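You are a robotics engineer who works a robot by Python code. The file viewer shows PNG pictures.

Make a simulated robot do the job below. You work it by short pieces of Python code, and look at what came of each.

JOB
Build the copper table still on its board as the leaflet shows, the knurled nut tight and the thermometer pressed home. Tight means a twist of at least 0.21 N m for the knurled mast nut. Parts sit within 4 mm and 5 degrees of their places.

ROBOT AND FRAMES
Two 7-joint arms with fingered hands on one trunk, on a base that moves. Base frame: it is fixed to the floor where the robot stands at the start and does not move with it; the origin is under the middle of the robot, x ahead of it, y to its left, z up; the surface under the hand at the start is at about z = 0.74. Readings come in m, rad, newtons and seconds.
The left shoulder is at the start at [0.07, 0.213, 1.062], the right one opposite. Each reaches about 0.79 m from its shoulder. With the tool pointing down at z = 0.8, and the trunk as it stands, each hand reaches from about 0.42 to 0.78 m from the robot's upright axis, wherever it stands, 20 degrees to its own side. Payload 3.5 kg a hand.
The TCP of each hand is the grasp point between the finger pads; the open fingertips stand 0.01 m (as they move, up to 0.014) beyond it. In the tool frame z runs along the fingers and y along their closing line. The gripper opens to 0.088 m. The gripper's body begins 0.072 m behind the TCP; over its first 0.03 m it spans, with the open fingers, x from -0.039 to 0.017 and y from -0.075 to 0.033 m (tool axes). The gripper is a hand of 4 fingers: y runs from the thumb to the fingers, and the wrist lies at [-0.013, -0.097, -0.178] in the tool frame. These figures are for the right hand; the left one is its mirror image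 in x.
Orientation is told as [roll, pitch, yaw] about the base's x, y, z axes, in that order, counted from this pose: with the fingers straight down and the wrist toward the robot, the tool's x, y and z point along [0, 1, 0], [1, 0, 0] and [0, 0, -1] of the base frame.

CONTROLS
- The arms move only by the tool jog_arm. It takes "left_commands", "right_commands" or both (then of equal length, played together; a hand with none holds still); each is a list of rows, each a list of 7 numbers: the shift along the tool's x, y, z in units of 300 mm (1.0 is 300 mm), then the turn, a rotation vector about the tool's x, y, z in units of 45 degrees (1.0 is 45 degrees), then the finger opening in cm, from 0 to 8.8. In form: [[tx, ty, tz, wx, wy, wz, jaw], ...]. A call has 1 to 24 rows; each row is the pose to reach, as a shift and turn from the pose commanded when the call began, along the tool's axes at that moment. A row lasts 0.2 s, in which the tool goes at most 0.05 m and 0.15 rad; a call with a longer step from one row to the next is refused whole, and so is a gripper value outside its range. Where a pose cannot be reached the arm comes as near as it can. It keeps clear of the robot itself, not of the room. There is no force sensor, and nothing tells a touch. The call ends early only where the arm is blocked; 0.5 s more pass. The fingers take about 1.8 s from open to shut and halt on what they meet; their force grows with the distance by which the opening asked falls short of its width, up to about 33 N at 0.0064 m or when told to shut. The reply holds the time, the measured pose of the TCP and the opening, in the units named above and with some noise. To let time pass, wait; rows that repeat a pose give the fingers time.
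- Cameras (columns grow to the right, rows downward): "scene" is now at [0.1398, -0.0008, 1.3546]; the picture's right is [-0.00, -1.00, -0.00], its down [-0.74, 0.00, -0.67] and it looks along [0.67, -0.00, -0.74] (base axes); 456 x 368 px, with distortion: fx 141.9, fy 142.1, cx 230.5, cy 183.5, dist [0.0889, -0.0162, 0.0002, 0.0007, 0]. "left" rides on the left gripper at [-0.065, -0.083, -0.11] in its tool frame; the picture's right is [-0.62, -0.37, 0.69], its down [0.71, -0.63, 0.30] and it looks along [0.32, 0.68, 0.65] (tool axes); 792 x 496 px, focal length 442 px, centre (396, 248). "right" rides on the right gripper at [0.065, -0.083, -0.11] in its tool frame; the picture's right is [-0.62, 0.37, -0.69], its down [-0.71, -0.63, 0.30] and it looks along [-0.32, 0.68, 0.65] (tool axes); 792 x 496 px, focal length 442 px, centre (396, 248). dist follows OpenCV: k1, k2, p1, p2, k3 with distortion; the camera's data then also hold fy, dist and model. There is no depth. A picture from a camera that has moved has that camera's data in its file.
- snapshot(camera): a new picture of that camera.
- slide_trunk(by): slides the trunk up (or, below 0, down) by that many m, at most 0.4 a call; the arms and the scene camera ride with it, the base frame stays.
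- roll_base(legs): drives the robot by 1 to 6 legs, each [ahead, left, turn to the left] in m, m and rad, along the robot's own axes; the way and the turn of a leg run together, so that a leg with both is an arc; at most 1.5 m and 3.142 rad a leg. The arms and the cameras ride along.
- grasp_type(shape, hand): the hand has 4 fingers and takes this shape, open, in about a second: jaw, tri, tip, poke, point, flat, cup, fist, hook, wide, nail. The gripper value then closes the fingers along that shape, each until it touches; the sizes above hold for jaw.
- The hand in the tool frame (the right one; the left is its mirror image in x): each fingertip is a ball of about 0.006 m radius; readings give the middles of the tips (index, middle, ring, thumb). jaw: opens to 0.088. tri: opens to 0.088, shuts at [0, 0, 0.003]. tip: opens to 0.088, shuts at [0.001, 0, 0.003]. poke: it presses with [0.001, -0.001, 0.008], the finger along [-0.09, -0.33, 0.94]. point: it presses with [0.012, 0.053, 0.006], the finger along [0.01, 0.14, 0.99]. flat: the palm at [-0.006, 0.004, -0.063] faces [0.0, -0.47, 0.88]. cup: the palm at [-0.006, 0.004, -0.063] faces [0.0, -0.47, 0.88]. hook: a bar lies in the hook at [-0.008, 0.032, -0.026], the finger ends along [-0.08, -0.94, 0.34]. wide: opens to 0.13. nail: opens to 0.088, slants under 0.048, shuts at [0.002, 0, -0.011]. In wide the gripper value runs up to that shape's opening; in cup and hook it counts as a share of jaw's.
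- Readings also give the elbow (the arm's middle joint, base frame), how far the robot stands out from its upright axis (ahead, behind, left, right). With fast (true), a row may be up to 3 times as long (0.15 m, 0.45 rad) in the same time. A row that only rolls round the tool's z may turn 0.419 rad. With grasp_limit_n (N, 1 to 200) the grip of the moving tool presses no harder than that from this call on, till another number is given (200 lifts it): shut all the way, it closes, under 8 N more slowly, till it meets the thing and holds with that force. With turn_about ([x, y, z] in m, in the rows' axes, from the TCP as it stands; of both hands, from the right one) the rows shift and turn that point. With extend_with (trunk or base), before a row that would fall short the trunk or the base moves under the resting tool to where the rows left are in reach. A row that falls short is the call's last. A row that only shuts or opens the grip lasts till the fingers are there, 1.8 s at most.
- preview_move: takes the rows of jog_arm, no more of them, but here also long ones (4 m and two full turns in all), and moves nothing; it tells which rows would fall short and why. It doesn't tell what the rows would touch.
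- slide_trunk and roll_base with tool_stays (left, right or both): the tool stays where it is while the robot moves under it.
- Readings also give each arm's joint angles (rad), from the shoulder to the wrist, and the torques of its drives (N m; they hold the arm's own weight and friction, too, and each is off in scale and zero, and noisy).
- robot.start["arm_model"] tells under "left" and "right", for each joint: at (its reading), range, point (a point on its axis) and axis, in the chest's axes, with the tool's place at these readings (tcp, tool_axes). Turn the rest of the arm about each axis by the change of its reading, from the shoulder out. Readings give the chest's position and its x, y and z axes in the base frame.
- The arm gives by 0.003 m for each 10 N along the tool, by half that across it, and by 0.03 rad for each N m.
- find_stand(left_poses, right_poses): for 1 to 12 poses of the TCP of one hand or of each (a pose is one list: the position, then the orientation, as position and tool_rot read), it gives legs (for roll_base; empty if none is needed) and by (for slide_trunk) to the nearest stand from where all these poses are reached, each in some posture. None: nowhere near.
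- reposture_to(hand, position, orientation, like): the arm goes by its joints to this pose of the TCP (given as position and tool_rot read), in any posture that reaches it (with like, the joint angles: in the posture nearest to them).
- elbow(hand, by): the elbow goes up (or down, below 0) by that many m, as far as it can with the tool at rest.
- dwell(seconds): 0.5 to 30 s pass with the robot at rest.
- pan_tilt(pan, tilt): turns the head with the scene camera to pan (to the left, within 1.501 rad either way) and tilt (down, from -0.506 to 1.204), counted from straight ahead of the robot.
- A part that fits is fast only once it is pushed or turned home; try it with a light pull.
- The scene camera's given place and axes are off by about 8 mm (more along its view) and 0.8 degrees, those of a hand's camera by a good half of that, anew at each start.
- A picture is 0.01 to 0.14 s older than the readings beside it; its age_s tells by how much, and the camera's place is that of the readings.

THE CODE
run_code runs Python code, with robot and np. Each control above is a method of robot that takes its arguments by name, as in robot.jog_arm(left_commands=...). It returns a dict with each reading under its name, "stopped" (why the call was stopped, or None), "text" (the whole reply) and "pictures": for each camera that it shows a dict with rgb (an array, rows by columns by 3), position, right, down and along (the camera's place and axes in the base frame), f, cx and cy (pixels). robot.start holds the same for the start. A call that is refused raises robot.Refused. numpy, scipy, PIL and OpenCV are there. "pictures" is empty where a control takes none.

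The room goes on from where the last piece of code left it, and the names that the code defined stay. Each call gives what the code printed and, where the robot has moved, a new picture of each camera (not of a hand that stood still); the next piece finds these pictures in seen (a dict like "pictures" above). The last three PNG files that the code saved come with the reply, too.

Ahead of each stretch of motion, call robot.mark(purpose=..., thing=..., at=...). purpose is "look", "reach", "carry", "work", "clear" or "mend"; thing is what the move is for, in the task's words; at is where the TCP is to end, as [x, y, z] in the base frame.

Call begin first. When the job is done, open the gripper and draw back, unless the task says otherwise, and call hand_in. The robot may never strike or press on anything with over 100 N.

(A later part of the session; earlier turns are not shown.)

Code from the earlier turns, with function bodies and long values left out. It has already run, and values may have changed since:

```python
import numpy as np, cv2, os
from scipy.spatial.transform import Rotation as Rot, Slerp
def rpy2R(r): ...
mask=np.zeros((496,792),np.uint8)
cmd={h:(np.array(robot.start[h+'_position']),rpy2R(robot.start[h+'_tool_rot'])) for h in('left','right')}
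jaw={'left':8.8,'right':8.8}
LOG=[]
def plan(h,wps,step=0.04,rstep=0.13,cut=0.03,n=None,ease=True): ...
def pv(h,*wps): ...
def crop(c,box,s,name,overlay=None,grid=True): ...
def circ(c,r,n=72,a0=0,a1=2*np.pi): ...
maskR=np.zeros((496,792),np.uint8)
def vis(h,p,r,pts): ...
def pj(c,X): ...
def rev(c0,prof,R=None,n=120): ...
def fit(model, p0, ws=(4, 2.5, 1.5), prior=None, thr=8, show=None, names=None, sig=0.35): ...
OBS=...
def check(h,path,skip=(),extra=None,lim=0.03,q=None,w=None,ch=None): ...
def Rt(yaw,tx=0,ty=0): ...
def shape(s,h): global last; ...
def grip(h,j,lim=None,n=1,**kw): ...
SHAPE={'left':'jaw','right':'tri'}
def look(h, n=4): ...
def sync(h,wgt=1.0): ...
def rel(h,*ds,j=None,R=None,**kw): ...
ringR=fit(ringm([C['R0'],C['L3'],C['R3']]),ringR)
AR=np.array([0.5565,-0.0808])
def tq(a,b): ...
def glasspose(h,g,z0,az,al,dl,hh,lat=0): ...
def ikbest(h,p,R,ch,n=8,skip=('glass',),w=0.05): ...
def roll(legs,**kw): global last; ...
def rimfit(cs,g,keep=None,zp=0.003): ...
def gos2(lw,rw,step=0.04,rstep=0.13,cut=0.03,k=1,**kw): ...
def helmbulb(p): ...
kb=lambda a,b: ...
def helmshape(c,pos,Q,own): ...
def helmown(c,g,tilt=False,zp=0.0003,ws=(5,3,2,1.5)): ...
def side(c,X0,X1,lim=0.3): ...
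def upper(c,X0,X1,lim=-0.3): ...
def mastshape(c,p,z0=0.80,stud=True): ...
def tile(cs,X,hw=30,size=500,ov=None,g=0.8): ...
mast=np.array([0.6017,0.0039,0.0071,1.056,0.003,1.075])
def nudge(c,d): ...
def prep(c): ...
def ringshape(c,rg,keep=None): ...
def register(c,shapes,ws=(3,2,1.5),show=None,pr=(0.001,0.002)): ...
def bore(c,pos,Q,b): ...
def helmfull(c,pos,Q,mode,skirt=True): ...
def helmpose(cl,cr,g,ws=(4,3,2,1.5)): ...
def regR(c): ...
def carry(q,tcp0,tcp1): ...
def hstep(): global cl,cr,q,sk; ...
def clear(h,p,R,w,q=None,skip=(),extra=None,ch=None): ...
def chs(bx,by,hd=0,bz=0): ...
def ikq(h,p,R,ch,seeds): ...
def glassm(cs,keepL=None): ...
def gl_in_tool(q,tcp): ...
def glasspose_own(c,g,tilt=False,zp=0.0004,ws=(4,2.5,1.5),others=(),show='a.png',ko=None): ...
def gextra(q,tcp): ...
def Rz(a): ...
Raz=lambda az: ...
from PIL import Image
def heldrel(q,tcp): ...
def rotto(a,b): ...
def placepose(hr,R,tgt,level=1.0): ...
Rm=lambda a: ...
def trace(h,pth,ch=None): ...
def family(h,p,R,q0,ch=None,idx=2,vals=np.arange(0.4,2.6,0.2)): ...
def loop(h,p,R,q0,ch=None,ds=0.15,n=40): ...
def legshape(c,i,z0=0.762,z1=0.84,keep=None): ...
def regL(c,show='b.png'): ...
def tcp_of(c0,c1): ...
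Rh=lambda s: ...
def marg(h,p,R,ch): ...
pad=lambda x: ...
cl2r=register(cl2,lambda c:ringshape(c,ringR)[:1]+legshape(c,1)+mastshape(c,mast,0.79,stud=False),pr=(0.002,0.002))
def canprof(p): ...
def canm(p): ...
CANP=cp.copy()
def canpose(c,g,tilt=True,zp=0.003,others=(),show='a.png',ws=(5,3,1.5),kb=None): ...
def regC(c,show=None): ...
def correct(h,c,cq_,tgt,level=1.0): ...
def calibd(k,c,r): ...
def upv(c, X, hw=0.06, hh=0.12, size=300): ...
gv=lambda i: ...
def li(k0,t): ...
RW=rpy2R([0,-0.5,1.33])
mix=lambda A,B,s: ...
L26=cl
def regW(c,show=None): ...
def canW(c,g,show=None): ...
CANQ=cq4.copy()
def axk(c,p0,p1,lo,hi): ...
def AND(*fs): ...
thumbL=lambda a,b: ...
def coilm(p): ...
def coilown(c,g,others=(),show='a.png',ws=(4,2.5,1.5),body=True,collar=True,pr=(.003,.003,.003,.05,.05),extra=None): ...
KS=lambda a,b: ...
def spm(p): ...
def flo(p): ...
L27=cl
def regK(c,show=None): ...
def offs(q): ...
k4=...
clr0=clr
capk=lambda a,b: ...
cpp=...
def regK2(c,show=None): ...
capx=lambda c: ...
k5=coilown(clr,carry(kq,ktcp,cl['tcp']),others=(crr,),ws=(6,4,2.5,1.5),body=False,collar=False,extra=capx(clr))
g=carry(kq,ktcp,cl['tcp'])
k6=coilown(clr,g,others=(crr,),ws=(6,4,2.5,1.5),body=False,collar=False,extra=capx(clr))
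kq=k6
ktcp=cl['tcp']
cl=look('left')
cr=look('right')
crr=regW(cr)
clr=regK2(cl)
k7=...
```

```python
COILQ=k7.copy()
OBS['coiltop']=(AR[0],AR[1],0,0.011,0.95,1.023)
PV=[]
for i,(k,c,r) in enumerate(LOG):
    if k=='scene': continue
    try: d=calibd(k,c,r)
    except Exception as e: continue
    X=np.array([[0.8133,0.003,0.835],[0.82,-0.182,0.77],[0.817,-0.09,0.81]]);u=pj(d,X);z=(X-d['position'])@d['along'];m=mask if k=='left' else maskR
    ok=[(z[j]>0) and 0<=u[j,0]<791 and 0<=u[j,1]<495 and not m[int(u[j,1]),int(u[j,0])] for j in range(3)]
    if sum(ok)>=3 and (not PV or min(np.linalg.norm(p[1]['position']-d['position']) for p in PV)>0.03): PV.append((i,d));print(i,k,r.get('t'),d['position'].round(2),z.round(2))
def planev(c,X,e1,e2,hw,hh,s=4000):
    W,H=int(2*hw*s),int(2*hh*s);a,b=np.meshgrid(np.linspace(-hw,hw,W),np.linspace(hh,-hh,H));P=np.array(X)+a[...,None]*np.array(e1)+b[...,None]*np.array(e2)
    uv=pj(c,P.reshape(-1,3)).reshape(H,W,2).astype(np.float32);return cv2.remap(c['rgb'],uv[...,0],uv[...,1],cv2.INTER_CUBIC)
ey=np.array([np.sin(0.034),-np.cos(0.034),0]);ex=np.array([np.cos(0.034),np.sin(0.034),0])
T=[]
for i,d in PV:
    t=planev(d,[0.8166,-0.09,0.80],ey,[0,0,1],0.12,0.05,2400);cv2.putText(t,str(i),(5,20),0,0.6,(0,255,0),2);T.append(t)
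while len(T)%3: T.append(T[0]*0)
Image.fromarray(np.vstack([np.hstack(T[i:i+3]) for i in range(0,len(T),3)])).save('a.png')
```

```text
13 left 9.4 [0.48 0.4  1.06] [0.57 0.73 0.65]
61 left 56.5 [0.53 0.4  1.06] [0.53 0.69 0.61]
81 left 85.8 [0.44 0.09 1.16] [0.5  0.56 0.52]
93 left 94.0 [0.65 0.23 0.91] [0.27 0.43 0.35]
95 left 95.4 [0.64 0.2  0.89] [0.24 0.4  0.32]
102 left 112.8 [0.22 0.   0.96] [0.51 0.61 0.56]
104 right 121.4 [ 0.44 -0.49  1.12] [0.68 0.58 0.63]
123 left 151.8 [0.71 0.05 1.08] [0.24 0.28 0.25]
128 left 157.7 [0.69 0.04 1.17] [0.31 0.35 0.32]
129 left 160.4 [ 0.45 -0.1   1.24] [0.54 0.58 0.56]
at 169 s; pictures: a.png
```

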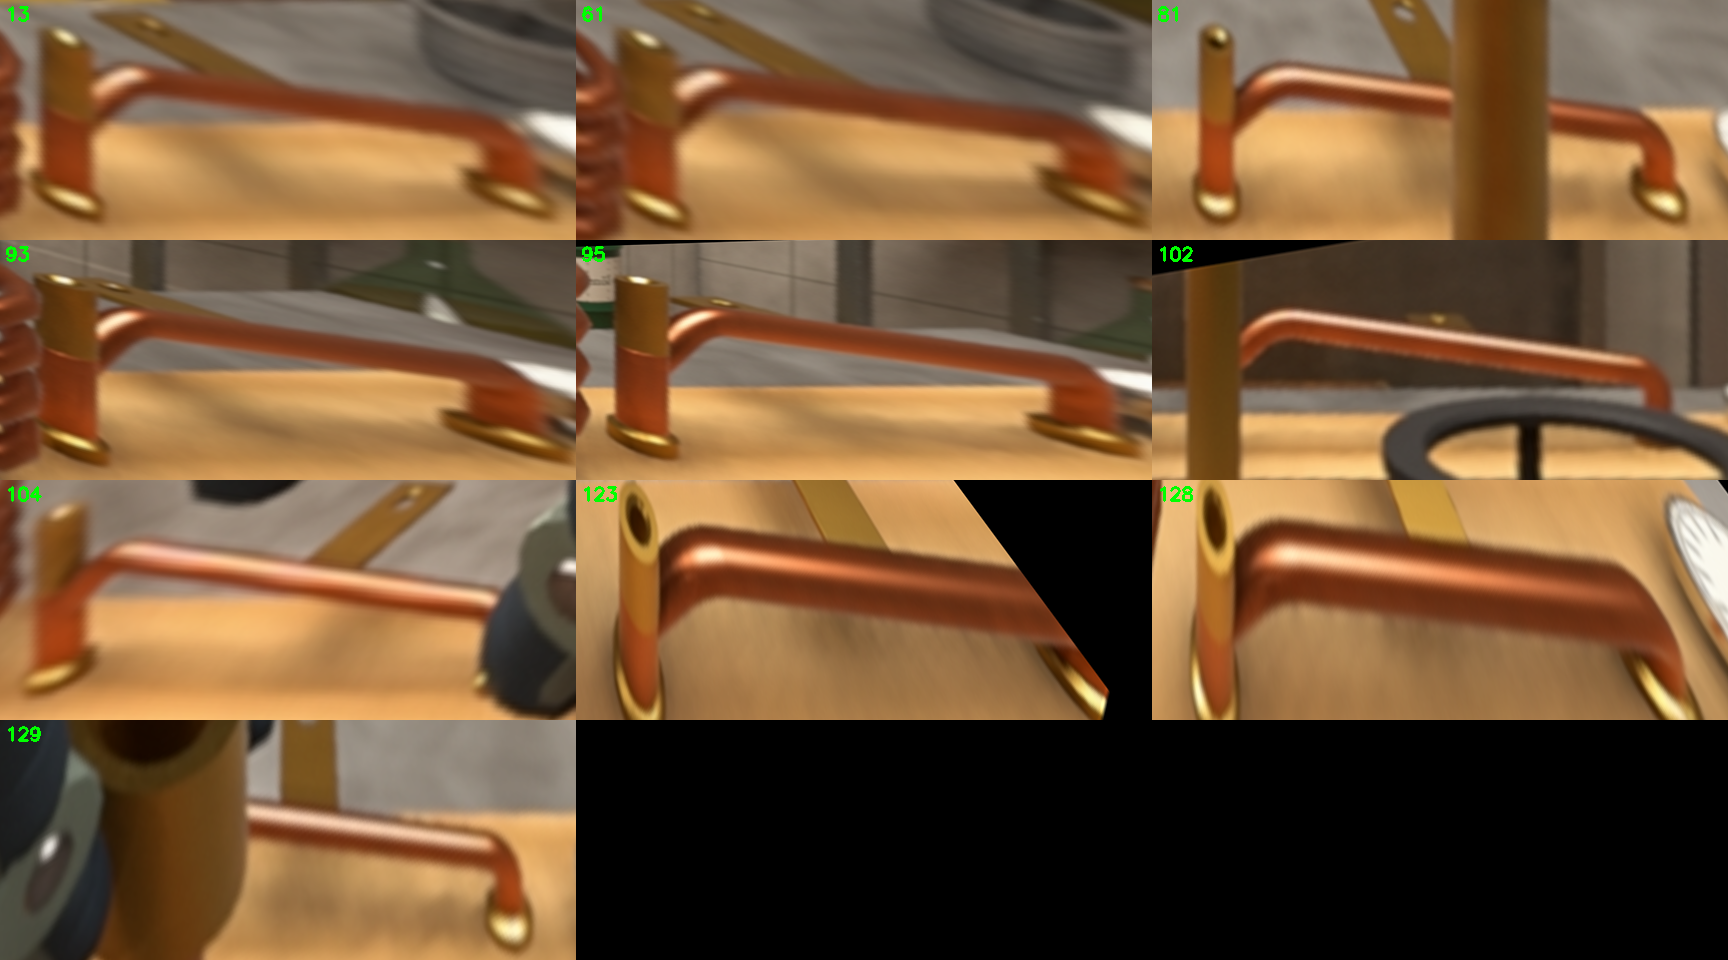

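```python
PD=dict(PV);v123,v128,v95,v102=L26,L27,PD[95],cl2r
for v in(v123,v128,v95,v102): prep(v)
def tube(a,b,r,n=32):
    a,b=np.array(a,float),np.array(b,float);Q=rotto(np.array([0,0,1.]),(b-a)/np.linalg.norm(b-a));C_=circ([0,0,0],r,n)@Q.T;return np.vstack([a+C_,b+C_])
PN=['L','rl','rw','hw','rc','hc','rp','z1','z2','s1','s2','xt','zt','sh','xh','rh']
PG=dict(zip(PN,[0.185,0.0068,0.0066,0.069,0.0095,0.003,0.0055,0.0475,0.031,0.087,0.111,0.063,0.038,0.099,0.0505,0.004]))
def pipeparts(o,Rm_,G):
    # pipe frame: origin under the left collar, x toward the tab, y to the left, z up
    T=lambda X:np.atleast_2d(X)@Rm_.T+o;L=G['L'];P={}
    P['well']=(T(tube([0,0,0.040],[0,0,G['hw']],G['rw'])),T([[0,0,0],[0,0,0.07]]))
    P['left']=(T(tube([0,0,0.008],[0,0,0.026],G['rl'])),T([[0,0,0],[0,0,0.07]]))
    P['colL']=(T(tube([0,0,0.0005],[0,0,G['hc']-0.0005],G['rc'])),T([[0,0,0],[0,0,0.07]]))
    P['colR']=(T(tube([0,-L,0.0005],[0,-L,G['hc']-0.0005],G['rc'])),T([[0,-L,0],[0,-L,0.07]]))
    P['main']=(T(tube([0,-0.04,G['z1']],[0,-0.16,G['z2']],G['rp'])),T([[0,-0.04,G['z1']],[0,-0.16,G['z2']]]))
    P['right']=(T(tube([0,-L,0.005],[0,-L,0.014],G['rp'])),T([[0,-L,0],[0,-L,0.07]]))
    P['tab']=(T([[x,-s,G['zt']] for x in(0.02,G['xt']) for s in(G['s1'],G['s2'])]),T([[0,-0.1,G['zt']],[0.06,-0.1,G['zt']]]))
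    P['hole']=(T(circ([G['xh'],-G['sh'],G['zt']],G['rh'],32)),None)
    return P
RNG={'well':(-0.25,1.1),'left':(-0.25,0.25),'colL':(-1.1,0.1),'colR':(-1.1,0.1),'main':(-0.25,0.25),'right':(-0.25,0.25),'tab':(-0.6,1.1)}
def pshapes(P,c,names,keep=None):
    o=[]
    for n in names:
        X,ax=P[n];k=None if ax is None else axk(c,ax[0],ax[1],*RNG[n])
        kk=keep.get(n) if isinstance(keep,dict) else keep
        if kk is not None: k=kk if k is None else AND(k,kk)
        o.append((c,X,k))
    return o
def pm_(p):
    G=dict(zip(PN,p[3:]));P=pipeparts(np.array([p[0],p[1],0.766]),Rz(p[2]),G)
    return pshapes(P,v123,['well','colL','main','tab','hole'])+pshapes(P,v128,['well','colL','colR','main','tab','hole'])+pshapes(P,v95,['well','left','colL','colR','main','right'])+pshapes(P,v102,['main','right'])
pp_=fit(pm_,[0.8133,0.0028,0.034]+[PG[n] for n in PN],ws=(5,3,1.5),prior=[.003,.003,.01]+[.003]*len(PN),thr=4,show='a.png')
PG=dict(zip(PN,pp_[3:]));print({k:round(v*1e3,1) for k,v in PG.items()})
```

```text
fit [0.8126 0.0042 0.0446 0.1874 0.0071 0.0074 0.0672 0.0093 0.0035 0.0054 0.0485 0.0337 0.0885 0.1157 0.0613 0.0381 0.102  0.0478 0.0041] sd mm [0.05 0.04 0.47 0.14 0.05 0.03 0.07 0.05 2.65 0.06 0.09 0.11 0.16 0.19 0.19 0.32 0.19 0.19 0.06] med [(34, 0.42), (20, 0.21), (120, 0.99), (68, 0.13), (16, 0.34), (22, 0.27), (16, 0.42), (15, 0.42), (127, 0.81), (57, 0.14), (13, 0.23), (52, 0.48), (24, 0.25), (19, 0.85), (12, 1.41), (66, 1.01), (9, 0.69), (77, 0.64), (4, 1.26)]
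{'L': np.float64(187.4), 'rl': np.float64(7.1), 'rw': np.float64(7.4), 'hw': np.float64(67.2), 'rc': np.float64(9.3), 'hc': np.float64(3.5), 'rp': np.float64(5.4), 'z1': np.float64(48.5), 'z2': np.float64(33.7), 's1': np.float64(88.5), 's2': np.float64(115.7), 'xt': np.float64(61.3), 'zt': np.float64(38.1), 'sh': np.float64(102.0), 'xh': np.float64(47.8), 'rh': np.float64(4.1)}
at 169 s; pictures: a.png
```

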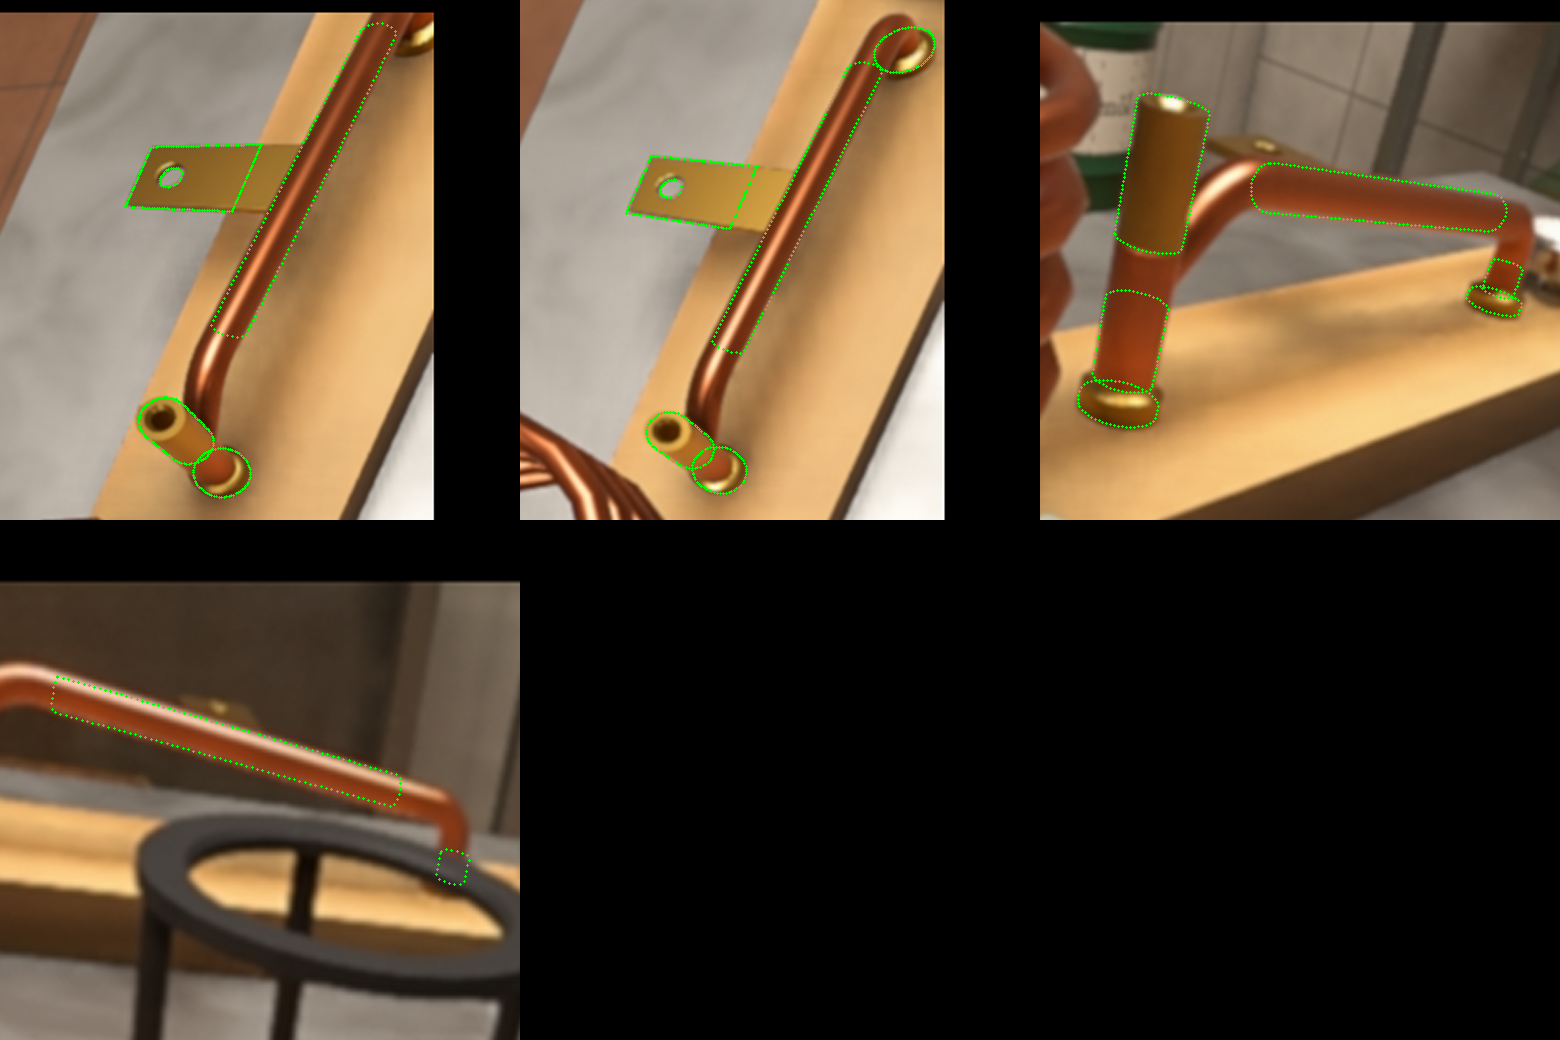

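```python
vs=[v123,v128,v95,v102];NM=[['well','colL','main','tab','hole'],['well','colL','colR','main','tab','hole'],['well','left','colL','colR','main','right'],['main']]
n0=3+len(PN)
def pm2(p):
    G=dict(zip(PN,p[3:n0]));P=pipeparts(np.array([p[0],p[1],0.766]),Rz(p[2]),G);o=[]
    for i,(v,nm) in enumerate(zip(vs,NM)):
        c=nudge(v,np.r_[p[n0+3*i:n0+3*i+3],0,0,0]);o+=pshapes(P,c,nm)
    return o
g=np.r_[0.8130,0.0033,0.036,pp_[3:],np.zeros(12)];g[3]=0.185
pp2=fit(pm2,g,ws=(4,2.5,1.5),prior=[.002,.002,.002,0.0001]+[.003]*(len(PN)-1)+[0.0004]*12,thr=4,show='a.png')
PG=dict(zip(PN,pp2[3:n0]));print({k:round(float(v)*1e3,1) for k,v in PG.items()})
KP={'spout':[0.55,0.1037,1.02],'well':[0.55,0.1037,1.12],'dialH':[0.55,0.1037,1.17],'stud':[0.6017,0.0039,1.075],'sock':[*AR,1.022],'pipeR':[0.816,-0.09,0.8]}
for P,rpy in (((0.57,0.25,1.05),(0,-0.55,-1.25)),((0.55,0.23,1.06),(0,-0.6,-1.15)),((0.56,0.24,1.04),(0,-0.7,-1.2)),((0.54,0.24,1.06),(0,-0.7,-1.05))):
    e,m,q=marg('left',np.array(P),rpy2R(rpy),None);print(round(e,3),round(m,2),q.round(2));vis('left',P,rpy,KP)
```

```text
fit [ 0.8132  0.0039  0.0366  0.1848  0.0071  0.0075  0.0677  0.0099  0.0034  0.0055  0.0494  0.0338  0.0886  0.1158  0.062   0.0371  0.1021  0.0483  0.0041
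  0.0003 -0.0002  0.0001 -0.0004 -0.0001 -0.001  -0.0003 -0.0005 -0.0004  0.0002 -0.0008 -0.0002] sd mm [0.24 0.24 0.4  0.09 0.05 0.03 0.11 0.05 1.7  0.04 0.12 0.11 0.32 0.38 0.41 0.76 0.35 0.39 0.06 0.25 0.24 0.31 0.23 0.24 0.27 0.23 0.16 0.29 0.39 0.21 0.37] med [(38, 0.21), (22, 0.09), (131, 0.36), (69, 0.09), (16, 0.31), (29, 0.1), (17, 0.24), (17, 0.14), (128, 0.25), (57, 0.13), (13, 0.24), (53, 0.45), (24, 0.05), (19, 0.16), (12, 0.18), (67, 0.73), (7, 0.72), (77, 0.28)]
{'L': 184.8, 'rl': 7.1, 'rw': 7.5, 'hw': 67.7, 'rc': 9.9, 'hc': 3.4, 'rp': 5.5, 'z1': 49.4, 'z2': 33.8, 's1': 88.6, 's2': 115.8, 'xt': 62.0, 'zt': 37.1, 'sh': 102.1, 'xh': 48.3, 'rh': 4.1}
0.0 0.27 [ 2.69  0.83 -0.47  1.82 -1.02 -0.81 -1.33]
(0.57, 0.25, 1.05) (0, -0.55, -1.25) cam [0.47 0.35 1.1 ] spout(526,159) well(391,42) dialH(314,-24)X stud(430,107) sock(522,76) pipeR(499,330)
0.0 0.45 [ 1.95  1.71  1.31  2.06  0.56 -0.74 -1.87]
(0.55, 0.23, 1.06) (0, -0.6, -1.15) cam [0.44 0.32 1.1 ] spout(537,203) well(397,84) dialH(320,18) stud(449,129) sock(552,92) pipeR(524,341)
0.0 0.29 [ 2.68  0.94 -0.49  1.89 -1.06 -0.75 -1.4 ]
(0.56, 0.24, 1.04) (0, -0.7, -1.2) cam [0.45 0.34 1.07] spout(534,182) well(397,64) dialH(326,3) stud(454,129) sock(556,100) pipeR(535,363)
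0.0 0.17 [ 2.8   0.79 -0.75  2.08 -1.19 -0.58 -1.43]
(0.54, 0.24, 1.06) (0, -0.7, -1.05) cam [0.42 0.32 1.09] spout(561,205) well(426,87) dialH(355,27) stud(487,128) sock(599,90) pipeR(567,343)
at 169 s; pictures: a.png
```

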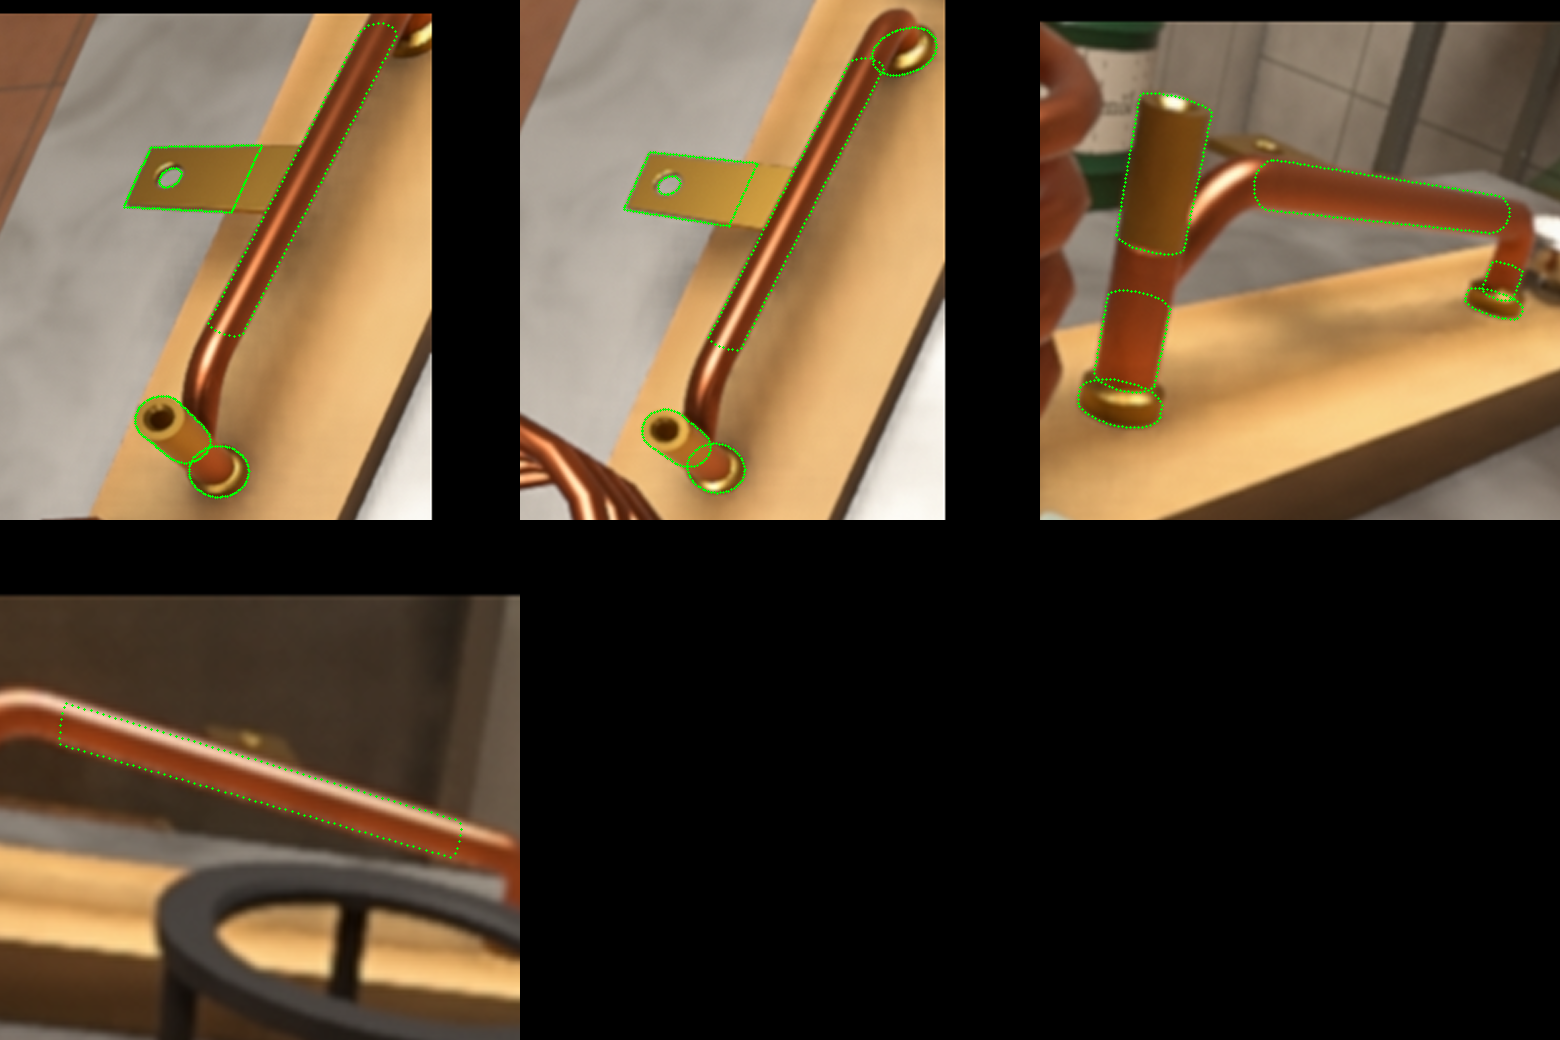

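```python
PO=np.array([pp2[0],pp2[1],0.766]);PR=Rz(0.035)
def pz(s): return PG['z1']+(s-0.04)*(PG['z2']-PG['z1'])/0.12
SG=0.053;Gp=PO+PR@[0,-SG,pz(SG)];RP=Rt(0.035,0,0.22);pP=Gp-RP@[0,0,0.0023];print(pP)
PWL=np.array([0.555,0.235,1.06]);RWL=rpy2R([0,-0.6,-1.15])
p0,Q=cmd['left']
wl=[(p0+[0,0,0.03],Q,3.4),((0.525,-0.05,1.10),mix(Q,RWL,0.2),3.4),((0.52,0.11,1.11),mix(Q,RWL,0.65),3.4),(PWL,RWL,3.4)]
SHAPE['right']='jaw'
wr=[((0.74,-0.17,0.94),mix(RW,RP,0.7),4.0),(pP+[-0.008,-0.003,0.065],RP,2.8),(pP+[0,0,0.02],RP,2.6)]
check('left',plan('left',wl,cut=0.02),lim=0.06);check('right',plan('right',wr)+[(pP,RP,2.4)],lim=0.05)
pv('left',*wl);pv('right',*wr,(pP,RP));
```

```text
[ 0.8151 -0.0496  0.816 ]
rows 14 ik err 0.0099 limit margin 0.01 q end [ 1.12  1.71  2.02  2.04  0.38 -0.77 -1.82] [('coiltop', -9, 'thumb', 0), ('mast', 46, 'palm', 0), ('can', 54, 'thumb', 0)]
rows 15 ik err 0.0 limit margin 0.44 q end [ 1.52  0.04  0.98  0.86  0.52  0.07 -0.54] [('pipe', 6, 'index', 14), ('well', 37, 'index', 14), ('rack', 39, 'ring', 14)]
left hand would fall short: row 6, 7, 8, 9 (row 6: joint 4 at its end (1 is at the shoulder); short by 0.026 m and 0.087 rad; another posture of the arm reaches the last pose; with extend_with the robot looks for a place from which the rows are in reach)
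left fingertips at the last pose, as now bent (base frame): [[0.553, 0.221, 1.065], [0.565, 0.229, 1.062], [0.56, 0.275, 1.103], [0.551, 0.245, 1.05]]
every row is in reach
right fingertips at the last pose, as now bent (base frame): [[0.863, -0.042, 0.816], [0.865, -0.056, 0.812], [0.866, -0.07, 0.812], [0.764, -0.051, 0.816]]
at 169 s; pictures: scene
```

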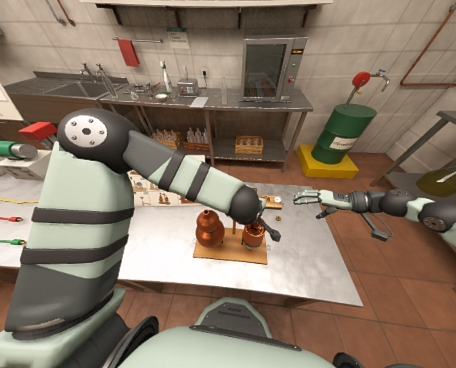

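```python
PWL=np.array([0.565,0.235,1.06]);RWL=rpy2R([0,-0.55,-1.18])
jaw['left']=3.4
wl=[(p0+[0,0,0.035],Q,3.4),((0.565,-0.05,1.115),mix(Q,RWL,0.1),3.4),((0.595,0.10,1.125),mix(Q,RWL,0.45),3.4),((0.585,0.20,1.085),mix(Q,RWL,0.85),3.4),(PWL,RWL,3.4)]
check('left',plan('left',wl,cut=0.02),lim=0.06);pv('left',*wl);vis('left',tuple(PWL),(0,-0.55,-1.18),KP)
jaw['left']=0
```

```text
rows 12 ik err 0.0 limit margin 0.26 q end [ 2.15  1.62  1.14  1.98  0.64 -0.76 -1.91] [('coiltop', 5, 'thumb', 0), ('mast', 39, 'middle', 4)]
every row is in reach
left fingertips at the last pose, as now bent (base frame): [[0.563, 0.22, 1.064], [0.575, 0.229, 1.062], [0.572, 0.272, 1.105], [0.561, 0.246, 1.05]]
(np.float64(0.565), np.float64(0.235), np.float64(1.06)) (0, -0.55, -1.18) cam [0.46 0.33 1.11] spout(545,178) well(403,56) dialH(322,-14)X stud(446,110) sock(545,74) pipeR(514,327)
at 169 s; pictures: scene
```

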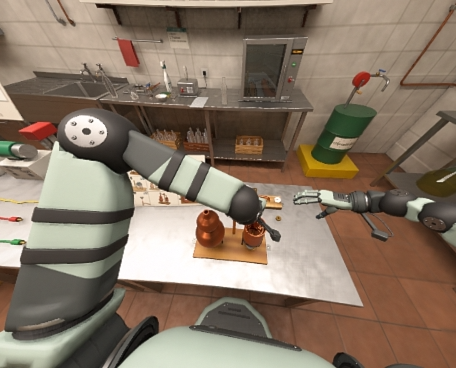

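```python
robot.mark(purpose='clear',thing='coil',at=[0.565,0.235,1.06])
r=grip('left',3.4)
cl=look('left');cr=look('right');crr=regW(cr);prep(crr);clr=regK2(cl);prep(clr)
k8=coilown(clr,k7,others=(crr,),ws=(6,4,2.5,1.5),body=False,collar=False,extra=capx(clr));print(offs(k8))
crop(crr,(180,10,400,200),4.5,'b.png',[circ(k8[:3],0.0108,40),circ([0.550,0.1037,1.020],0.0107,40)]);
```

```text
t 170.9 stopped None
left [0.558, -0.0775, 1.0099] [0.005, -0.021, -0.401] w 0.0333 err mm [-1.3 -0.2  0.3] q [2.244, 0.115, 1.26, 2.142, 1.068, 0.223, 0.07] tq [10.11, 2.07, 4.63, -3.0, 0.11, 0.37, -0.01]
[[-0.007, 0.023, 0.0044], [0.0068, 0.0227, 0.0038], [0.0212, -0.0053, -0.0464], [-0.0001, -0.0246, 0.0024]]
fit [-0.0005  0.0009  0.0015 -0.0003 -0.0012 -0.    ] sd mm [0.37 0.24 0.33 0.68 0.76 0.33] med [(59, 0.19), (97, 0.22), (8, 0.95), (65, 0.1), (33, 0.17)]
fit [-0.0009 -0.002  -0.     -0.0043 -0.0009  0.0004] sd mm [0.08 0.08 0.09 0.4  0.34 0.32] med [(58, 0.29), (118, 0.09), (40, 0.09), (53, 0.23)]
fit [ 0.5567 -0.0814  1.0232  0.005  -0.0019] sd mm [0.05 0.04 0.08 0.54 0.59] med [(41, 0.32), (39, 0.24), (58, 0.56), (17, 0.14)]
[array([-0.4064, -0.0688]), array([-0.1771,  0.5356]), array([-0.0491,  0.873 ])]
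at 171 s; pictures: scene, left, a.png, b.png
```

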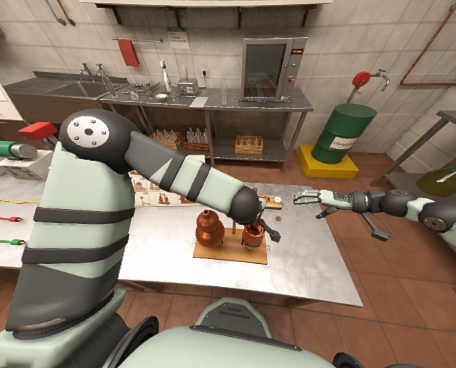

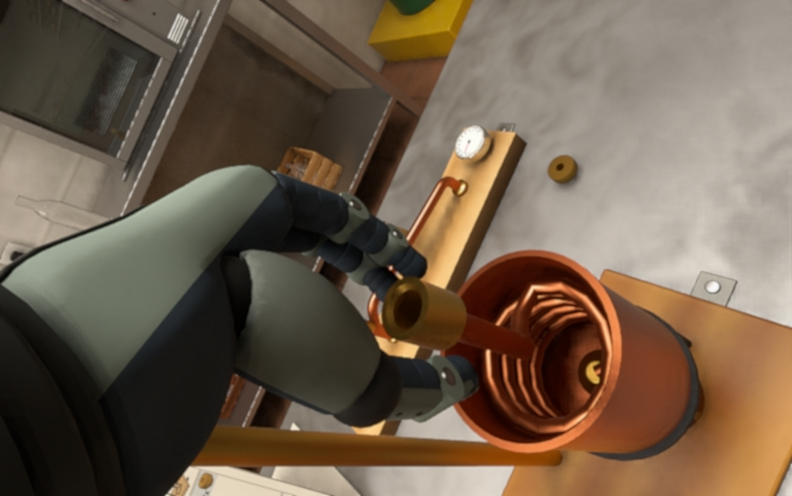

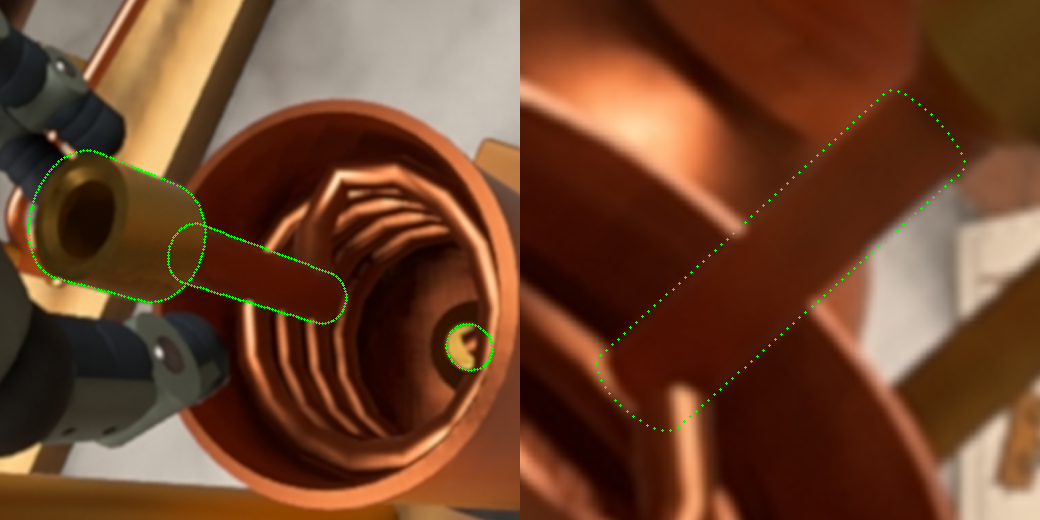

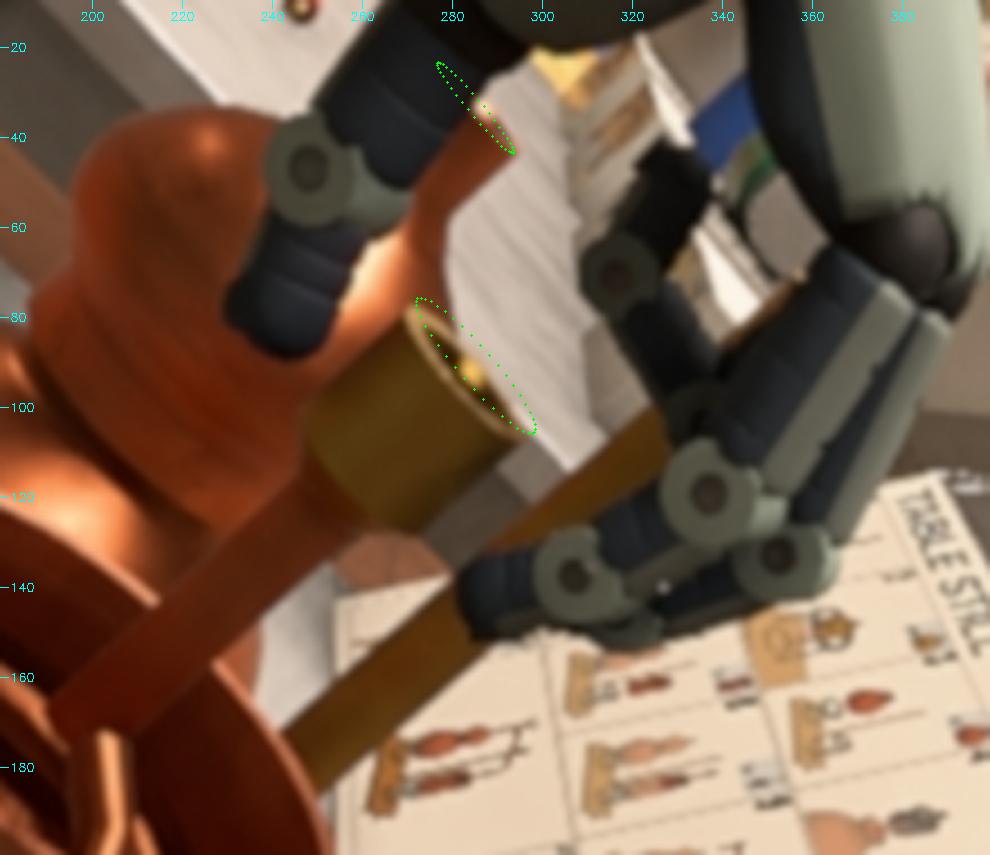

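```python
SOCK=np.array([0.5567,-0.0814,1.021])
robot.mark(purpose='reach',thing='pipe',at=[float(v) for v in pP.round(4)])
shape('jaw','right');SHAPE['right']='jaw'
sync('right',0.7)
p0,Q=cmd['left'];wl[0]=(p0+[0,0,0.035],Q,3.4)
r=gos2(wl,wr,cut=0.02)
cl=look('left');cr=look('right');L28=cl;R28=cr;sync('right',0);print(r['right_fingertips'])
```

```text
jaw 0.082 [[0.0043, 0.0496, 0.002], [-0.0088, 0.0499, 0.0028], [-0.0227, 0.05, 0.0001], [-0.0001, -0.0497, 0.0011]] None
sync right [-0.3 -0.9  2.6] [5.2 5.5 0.5]
t 176.0 stopped None
left [0.5637, 0.2352, 1.0593] [-0.001, -0.546, -1.18] w 0.0333 err mm [-1.3  0.2 -0.7] q [2.187, 1.635, 1.124, 2.002, 0.658, -0.754, -1.899] tq [5.11, -6.37, 6.47, -0.38, -1.1, -0.14, -0.02]
right [0.8141, -0.0486, 0.8344] [0.218, 0.0, 0.035] w 0.0273 err mm [-1.   1.  -1.6] q [1.593, 0.08, 0.969, 0.963, 0.545, 0.093, -0.497] tq [19.05, 0.2, 3.51, -2.66, -0.82, 0.25, 0.04]
sync right [-0.1  0.6 -0.7] [-1.1  0.5  0.3]
[[0.0052, 0.0194, 0.0037], [-0.009, 0.0194, 0.0023], [-0.0229, 0.0193, 0.0001], [-0.0002, -0.0192, 0.0027]]
at 176 s; pictures: scene, right, left
```

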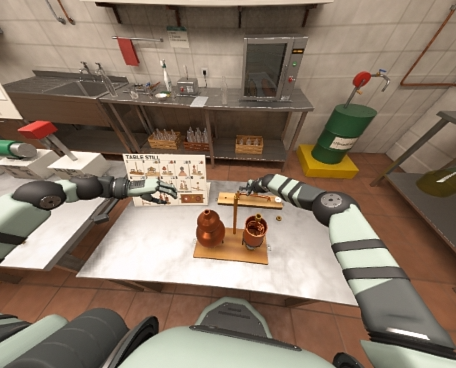

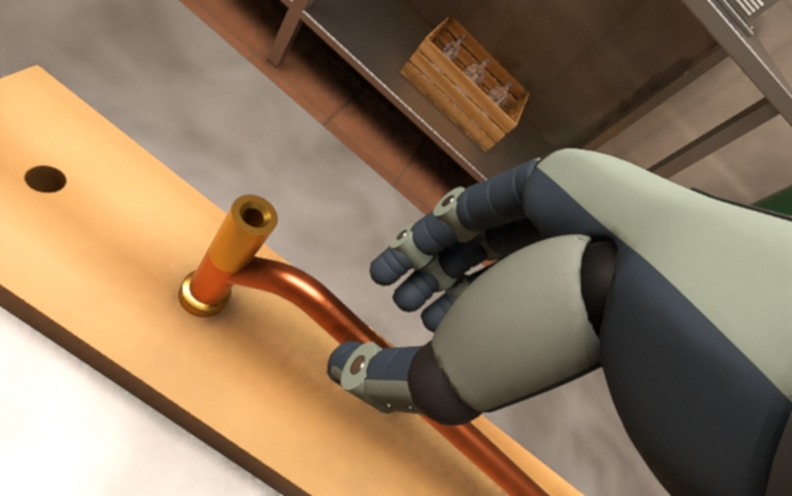

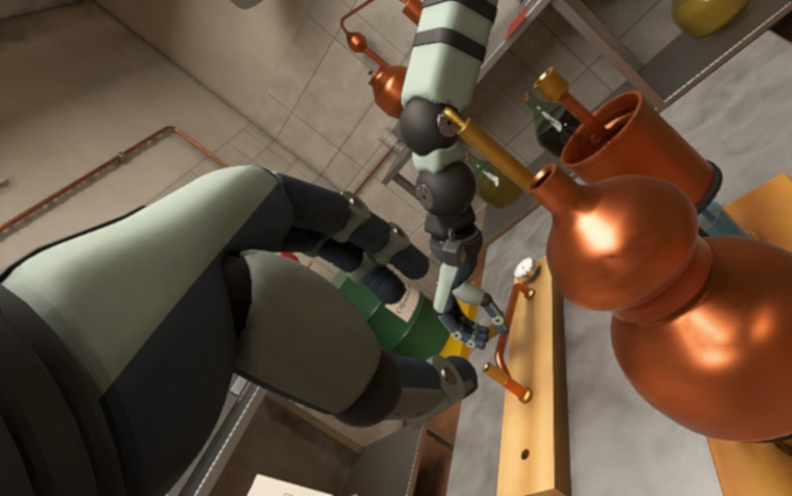

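```python
def inmask(m,er=3):
    M=cv2.dilate(m.astype(np.uint8),np.ones((2*er+1,2*er+1),np.uint8))>0
    def k(a,b):
        u=np.round(a).astype(int);ok=(u[:,0]>4)&(u[:,0]<787)&(u[:,1]>4)&(u[:,1]<491);u=np.clip(u,0,[791,495]);return ok&~M[u[:,1],u[:,0]]
    return k
def PRm(p): return Rot.from_rotvec([p[3],p[4],0]).as_matrix()@Rz(p[5])
kmain=lambda a,b:((a[:,0]<345)&(a[:,1]<335))|((a[:,1]>432)&(a[:,1]<490))
def pipefit(g,views,pr=(.002,.002,.002,.03,.03,.03),ws=(5,3,1.5),show='a.png'):
    def m(p):
        P=pipeparts(p[:3],PRm(p),PG);o=[]
        for c,nm,kp in views: o+=pshapes(P,c,nm,kp)
        return o
    return fit(m,g,ws=ws,prior=pr,thr=4,show=show)
OWN=lambda c:(c,['well','left','colL','main'],{'main':kmain,'left':lambda a,b:b[:,0]<0})
prep(cr);pq=pipefit(np.r_[PO,0,0,0.035],[OWN(cr)],pr=(.002,.002,.001,.001,.001,.002))
Gp=pq[:3]+PRm(pq)@[0,-SG,pz(SG)];pP=Gp-cr['tcp'][1]@[0,0,0.0023];d=pP-cr['tcp'][0];print(d*1e3)
```

```text
fit [ 0.814   0.0032  0.7668 -0.0005  0.0018  0.0316] sd mm [0.09 0.04 0.17 0.63 0.94 0.46] med [(67, 0.4), (12, 0.53), (31, 0.12), (46, 0.12)]
[  0.7649  -1.3686 -18.5516]
at 176 s; pictures: a.png
```

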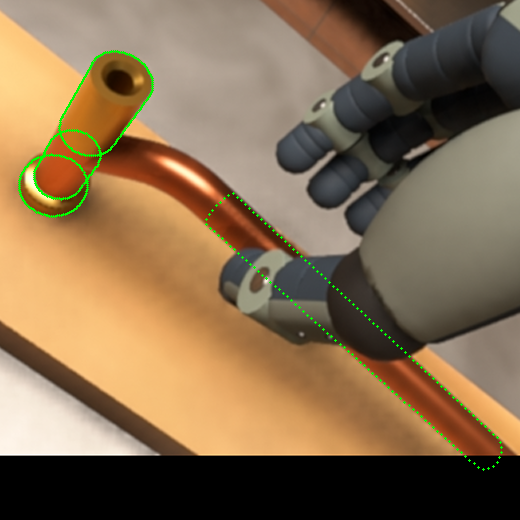

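```python
r=rel('right',d*[0.7,0.7,0.35],d*[1,1,0.8],d,j=2.0)
cr=look('right');prep(cr);sync('right',0);pq=pipefit(pq,[OWN(cr)],pr=(.002,.002,.001,.001,.001,.002))
def pipe_in_tool(pq,tcp):
    p,R=tcp;a=R.T@(pq[:3]+PRm(pq)@[0,-0.04,PG['z1']]-p);b=R.T@(pq[:3]+PRm(pq)@[0,-0.16,PG['z2']]-p)
    for x in(0.005,0,-0.009,-0.023):
        s=(x-a[0])/(b[0]-a[0]);print(' x',x,'pipe y,z',((a+s*(b-a))[1:]*1e3).round(1),'s',round(40+120*s,1))
pipe_in_tool(pq,cr['tcp']);print(r['right_fingertips'])
```

```text
t 177.1 stopped None
right [0.8152, -0.0521, 0.8149] [0.218, 0.0, 0.035] w 0.0194 err mm [-0.7 -1.2 -2.5] q [1.55, 0.066, 0.948, 0.913, 0.506, 0.084, -0.511] tq [18.77, 0.44, 3.32, -2.55, -0.84, 0.29, 0.06]
sync right [-0.5 -1.  -2.1] [-1.6  0.4 -0.1]
fit [ 0.8131  0.0033  0.7657 -0.      0.0038  0.0305] sd mm [0.07 0.04 0.13 0.62 0.93 0.5 ] med [(77, 0.41), (13, 0.57), (34, 0.15), (38, 0.18)]
 x 0.005 pipe y,z [-0.5  2.6] s 49.8
 x 0 pipe y,z [-0.5  2.2] s 54.7
 x -0.009 pipe y,z [-0.5  1.4] s 63.7
 x -0.023 pipe y,z [-0.6  0.2] s 77.6
[[0.0056, 0.0152, 0.0027], [-0.0093, 0.0165, 0.0034], [-0.0231, 0.0163, -0.0004], [-0.0002, -0.0161, 0.0016]]
at 177 s; pictures: scene, right, a.png
```

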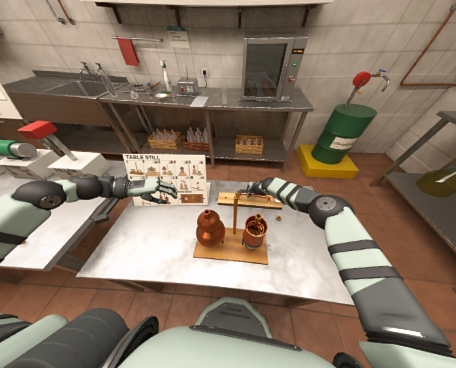

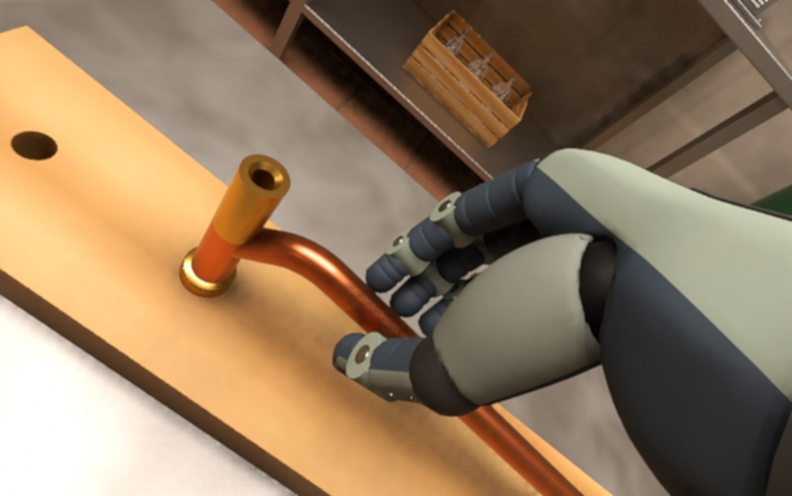

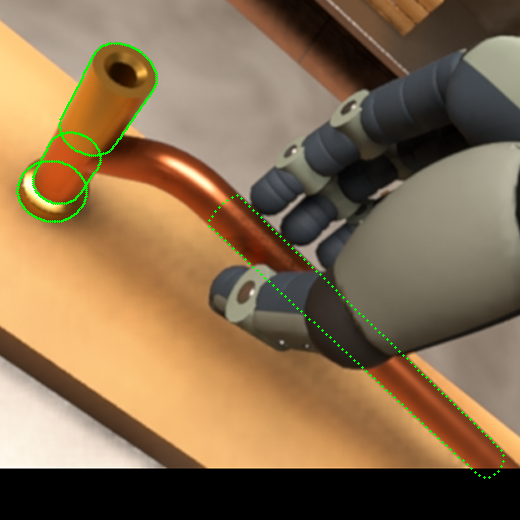

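```python
r=grip('right',0,lim=18)
cr=look('right');prep(cr);pq1=pipefit(pq,[OWN(cr)],show=None);pipe_in_tool(pq1,cr['tcp']);ptcp=cr['tcp']
robot.mark(purpose='carry',thing='pipe',at=[0.552,0.051,1.07])
r=rel('right',(0,0,0.004),(0,0,0.012),(0,0,0.024),(0,0,0.034))
def pcarry(q,t0,t1):
    D=t1[1]@t0[1].T;Rn=D@PRm(q);z=Rn[:,2];tv=Rot.from_matrix(rotto(np.array([0,0,1.]),z)).as_rotvec();Y=Rot.from_rotvec(tv).as_matrix().T@Rn
    return np.r_[t1[0]+D@(q[:3]-t0[0]),tv[:2],np.arctan2(Y[1,0],Y[0,0])]
cr=look('right');prep(cr);cl=look('left');prep(cl);pq2=pipefit(pcarry(pq1,ptcp,cr['tcp']),[OWN(cr)],ws=(10,6,3,1.5));pipe_in_tool(pq2,cr['tcp']);print(r['right_fingertips'])
Image.fromarray(upv(cl,[0.815,-0.05,0.82],0.09,0.07,800)).save('b.png')
```

```text
t 178.4 stopped None
right [0.8151, -0.0529, 0.8147] [0.219, -0.001, 0.036] w 0.0073 err mm [-0.8 -2.  -2.7] q [1.55, 0.068, 0.948, 0.916, 0.504, 0.087, -0.513] tq [19.32, 0.67, 3.29, -2.68, -0.88, 0.28, 0.13]
[[0.0047, 0.0078, 0.0032], [-0.0101, 0.0097, 0.0039], [-0.0232, 0.009, -0.0003], [0.0002, -0.0105, 0.0025]]
fit [ 0.8137  0.0028  0.7647 -0.0046  0.0127  0.0226] sd mm [0.1  0.04 0.24 0.93 2.34 0.69] med [(77, 0.11), (13, 0.72), (34, 0.08), (40, 0.14)]
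 x 0.005 pipe y,z [0.4 3.2] s 49.6
 x 0 pipe y,z [0.3 2.8] s 54.6
 x -0.009 pipe y,z [0.2 1.9] s 63.6
 x -0.023 pipe y,z [-0.   0.6] s 77.5
t 179.6 stopped None
right [0.8163, -0.0529, 0.8484] [0.221, -0.002, 0.034] w 0.0066 err mm [ 0.4 -2.  -3. ] q [1.634, 0.094, 0.967, 0.995, 0.56, 0.079, -0.482] tq [19.57, -0.28, 3.91, -3.44, -1.0, 0.32, 0.05]
fit [0.8142 0.0035 0.7982 0.0285 0.0526 0.0668] sd mm [0.24 0.1  0.55 2.39 5.66 4.02] med [(44, 1.1), (5, 1.1), (8, 0.41), (13, 0.53)]
 x 0.005 pipe y,z [4.2 6. ] s 48.0
 x 0 pipe y,z [4.3 5.7] s 53.0
 x -0.009 pipe y,z [4.5 5.1] s 62.0
 x -0.023 pipe y,z [4.9 4.3] s 75.9
[[0.0049, 0.0096, 0.0034], [-0.0093, 0.0089, 0.0037], [-0.023, 0.0076, -0.0001], [0.0003, -0.0099, 0.0025]]
at 180 s; pictures: scene, right, a.png, b.png
```

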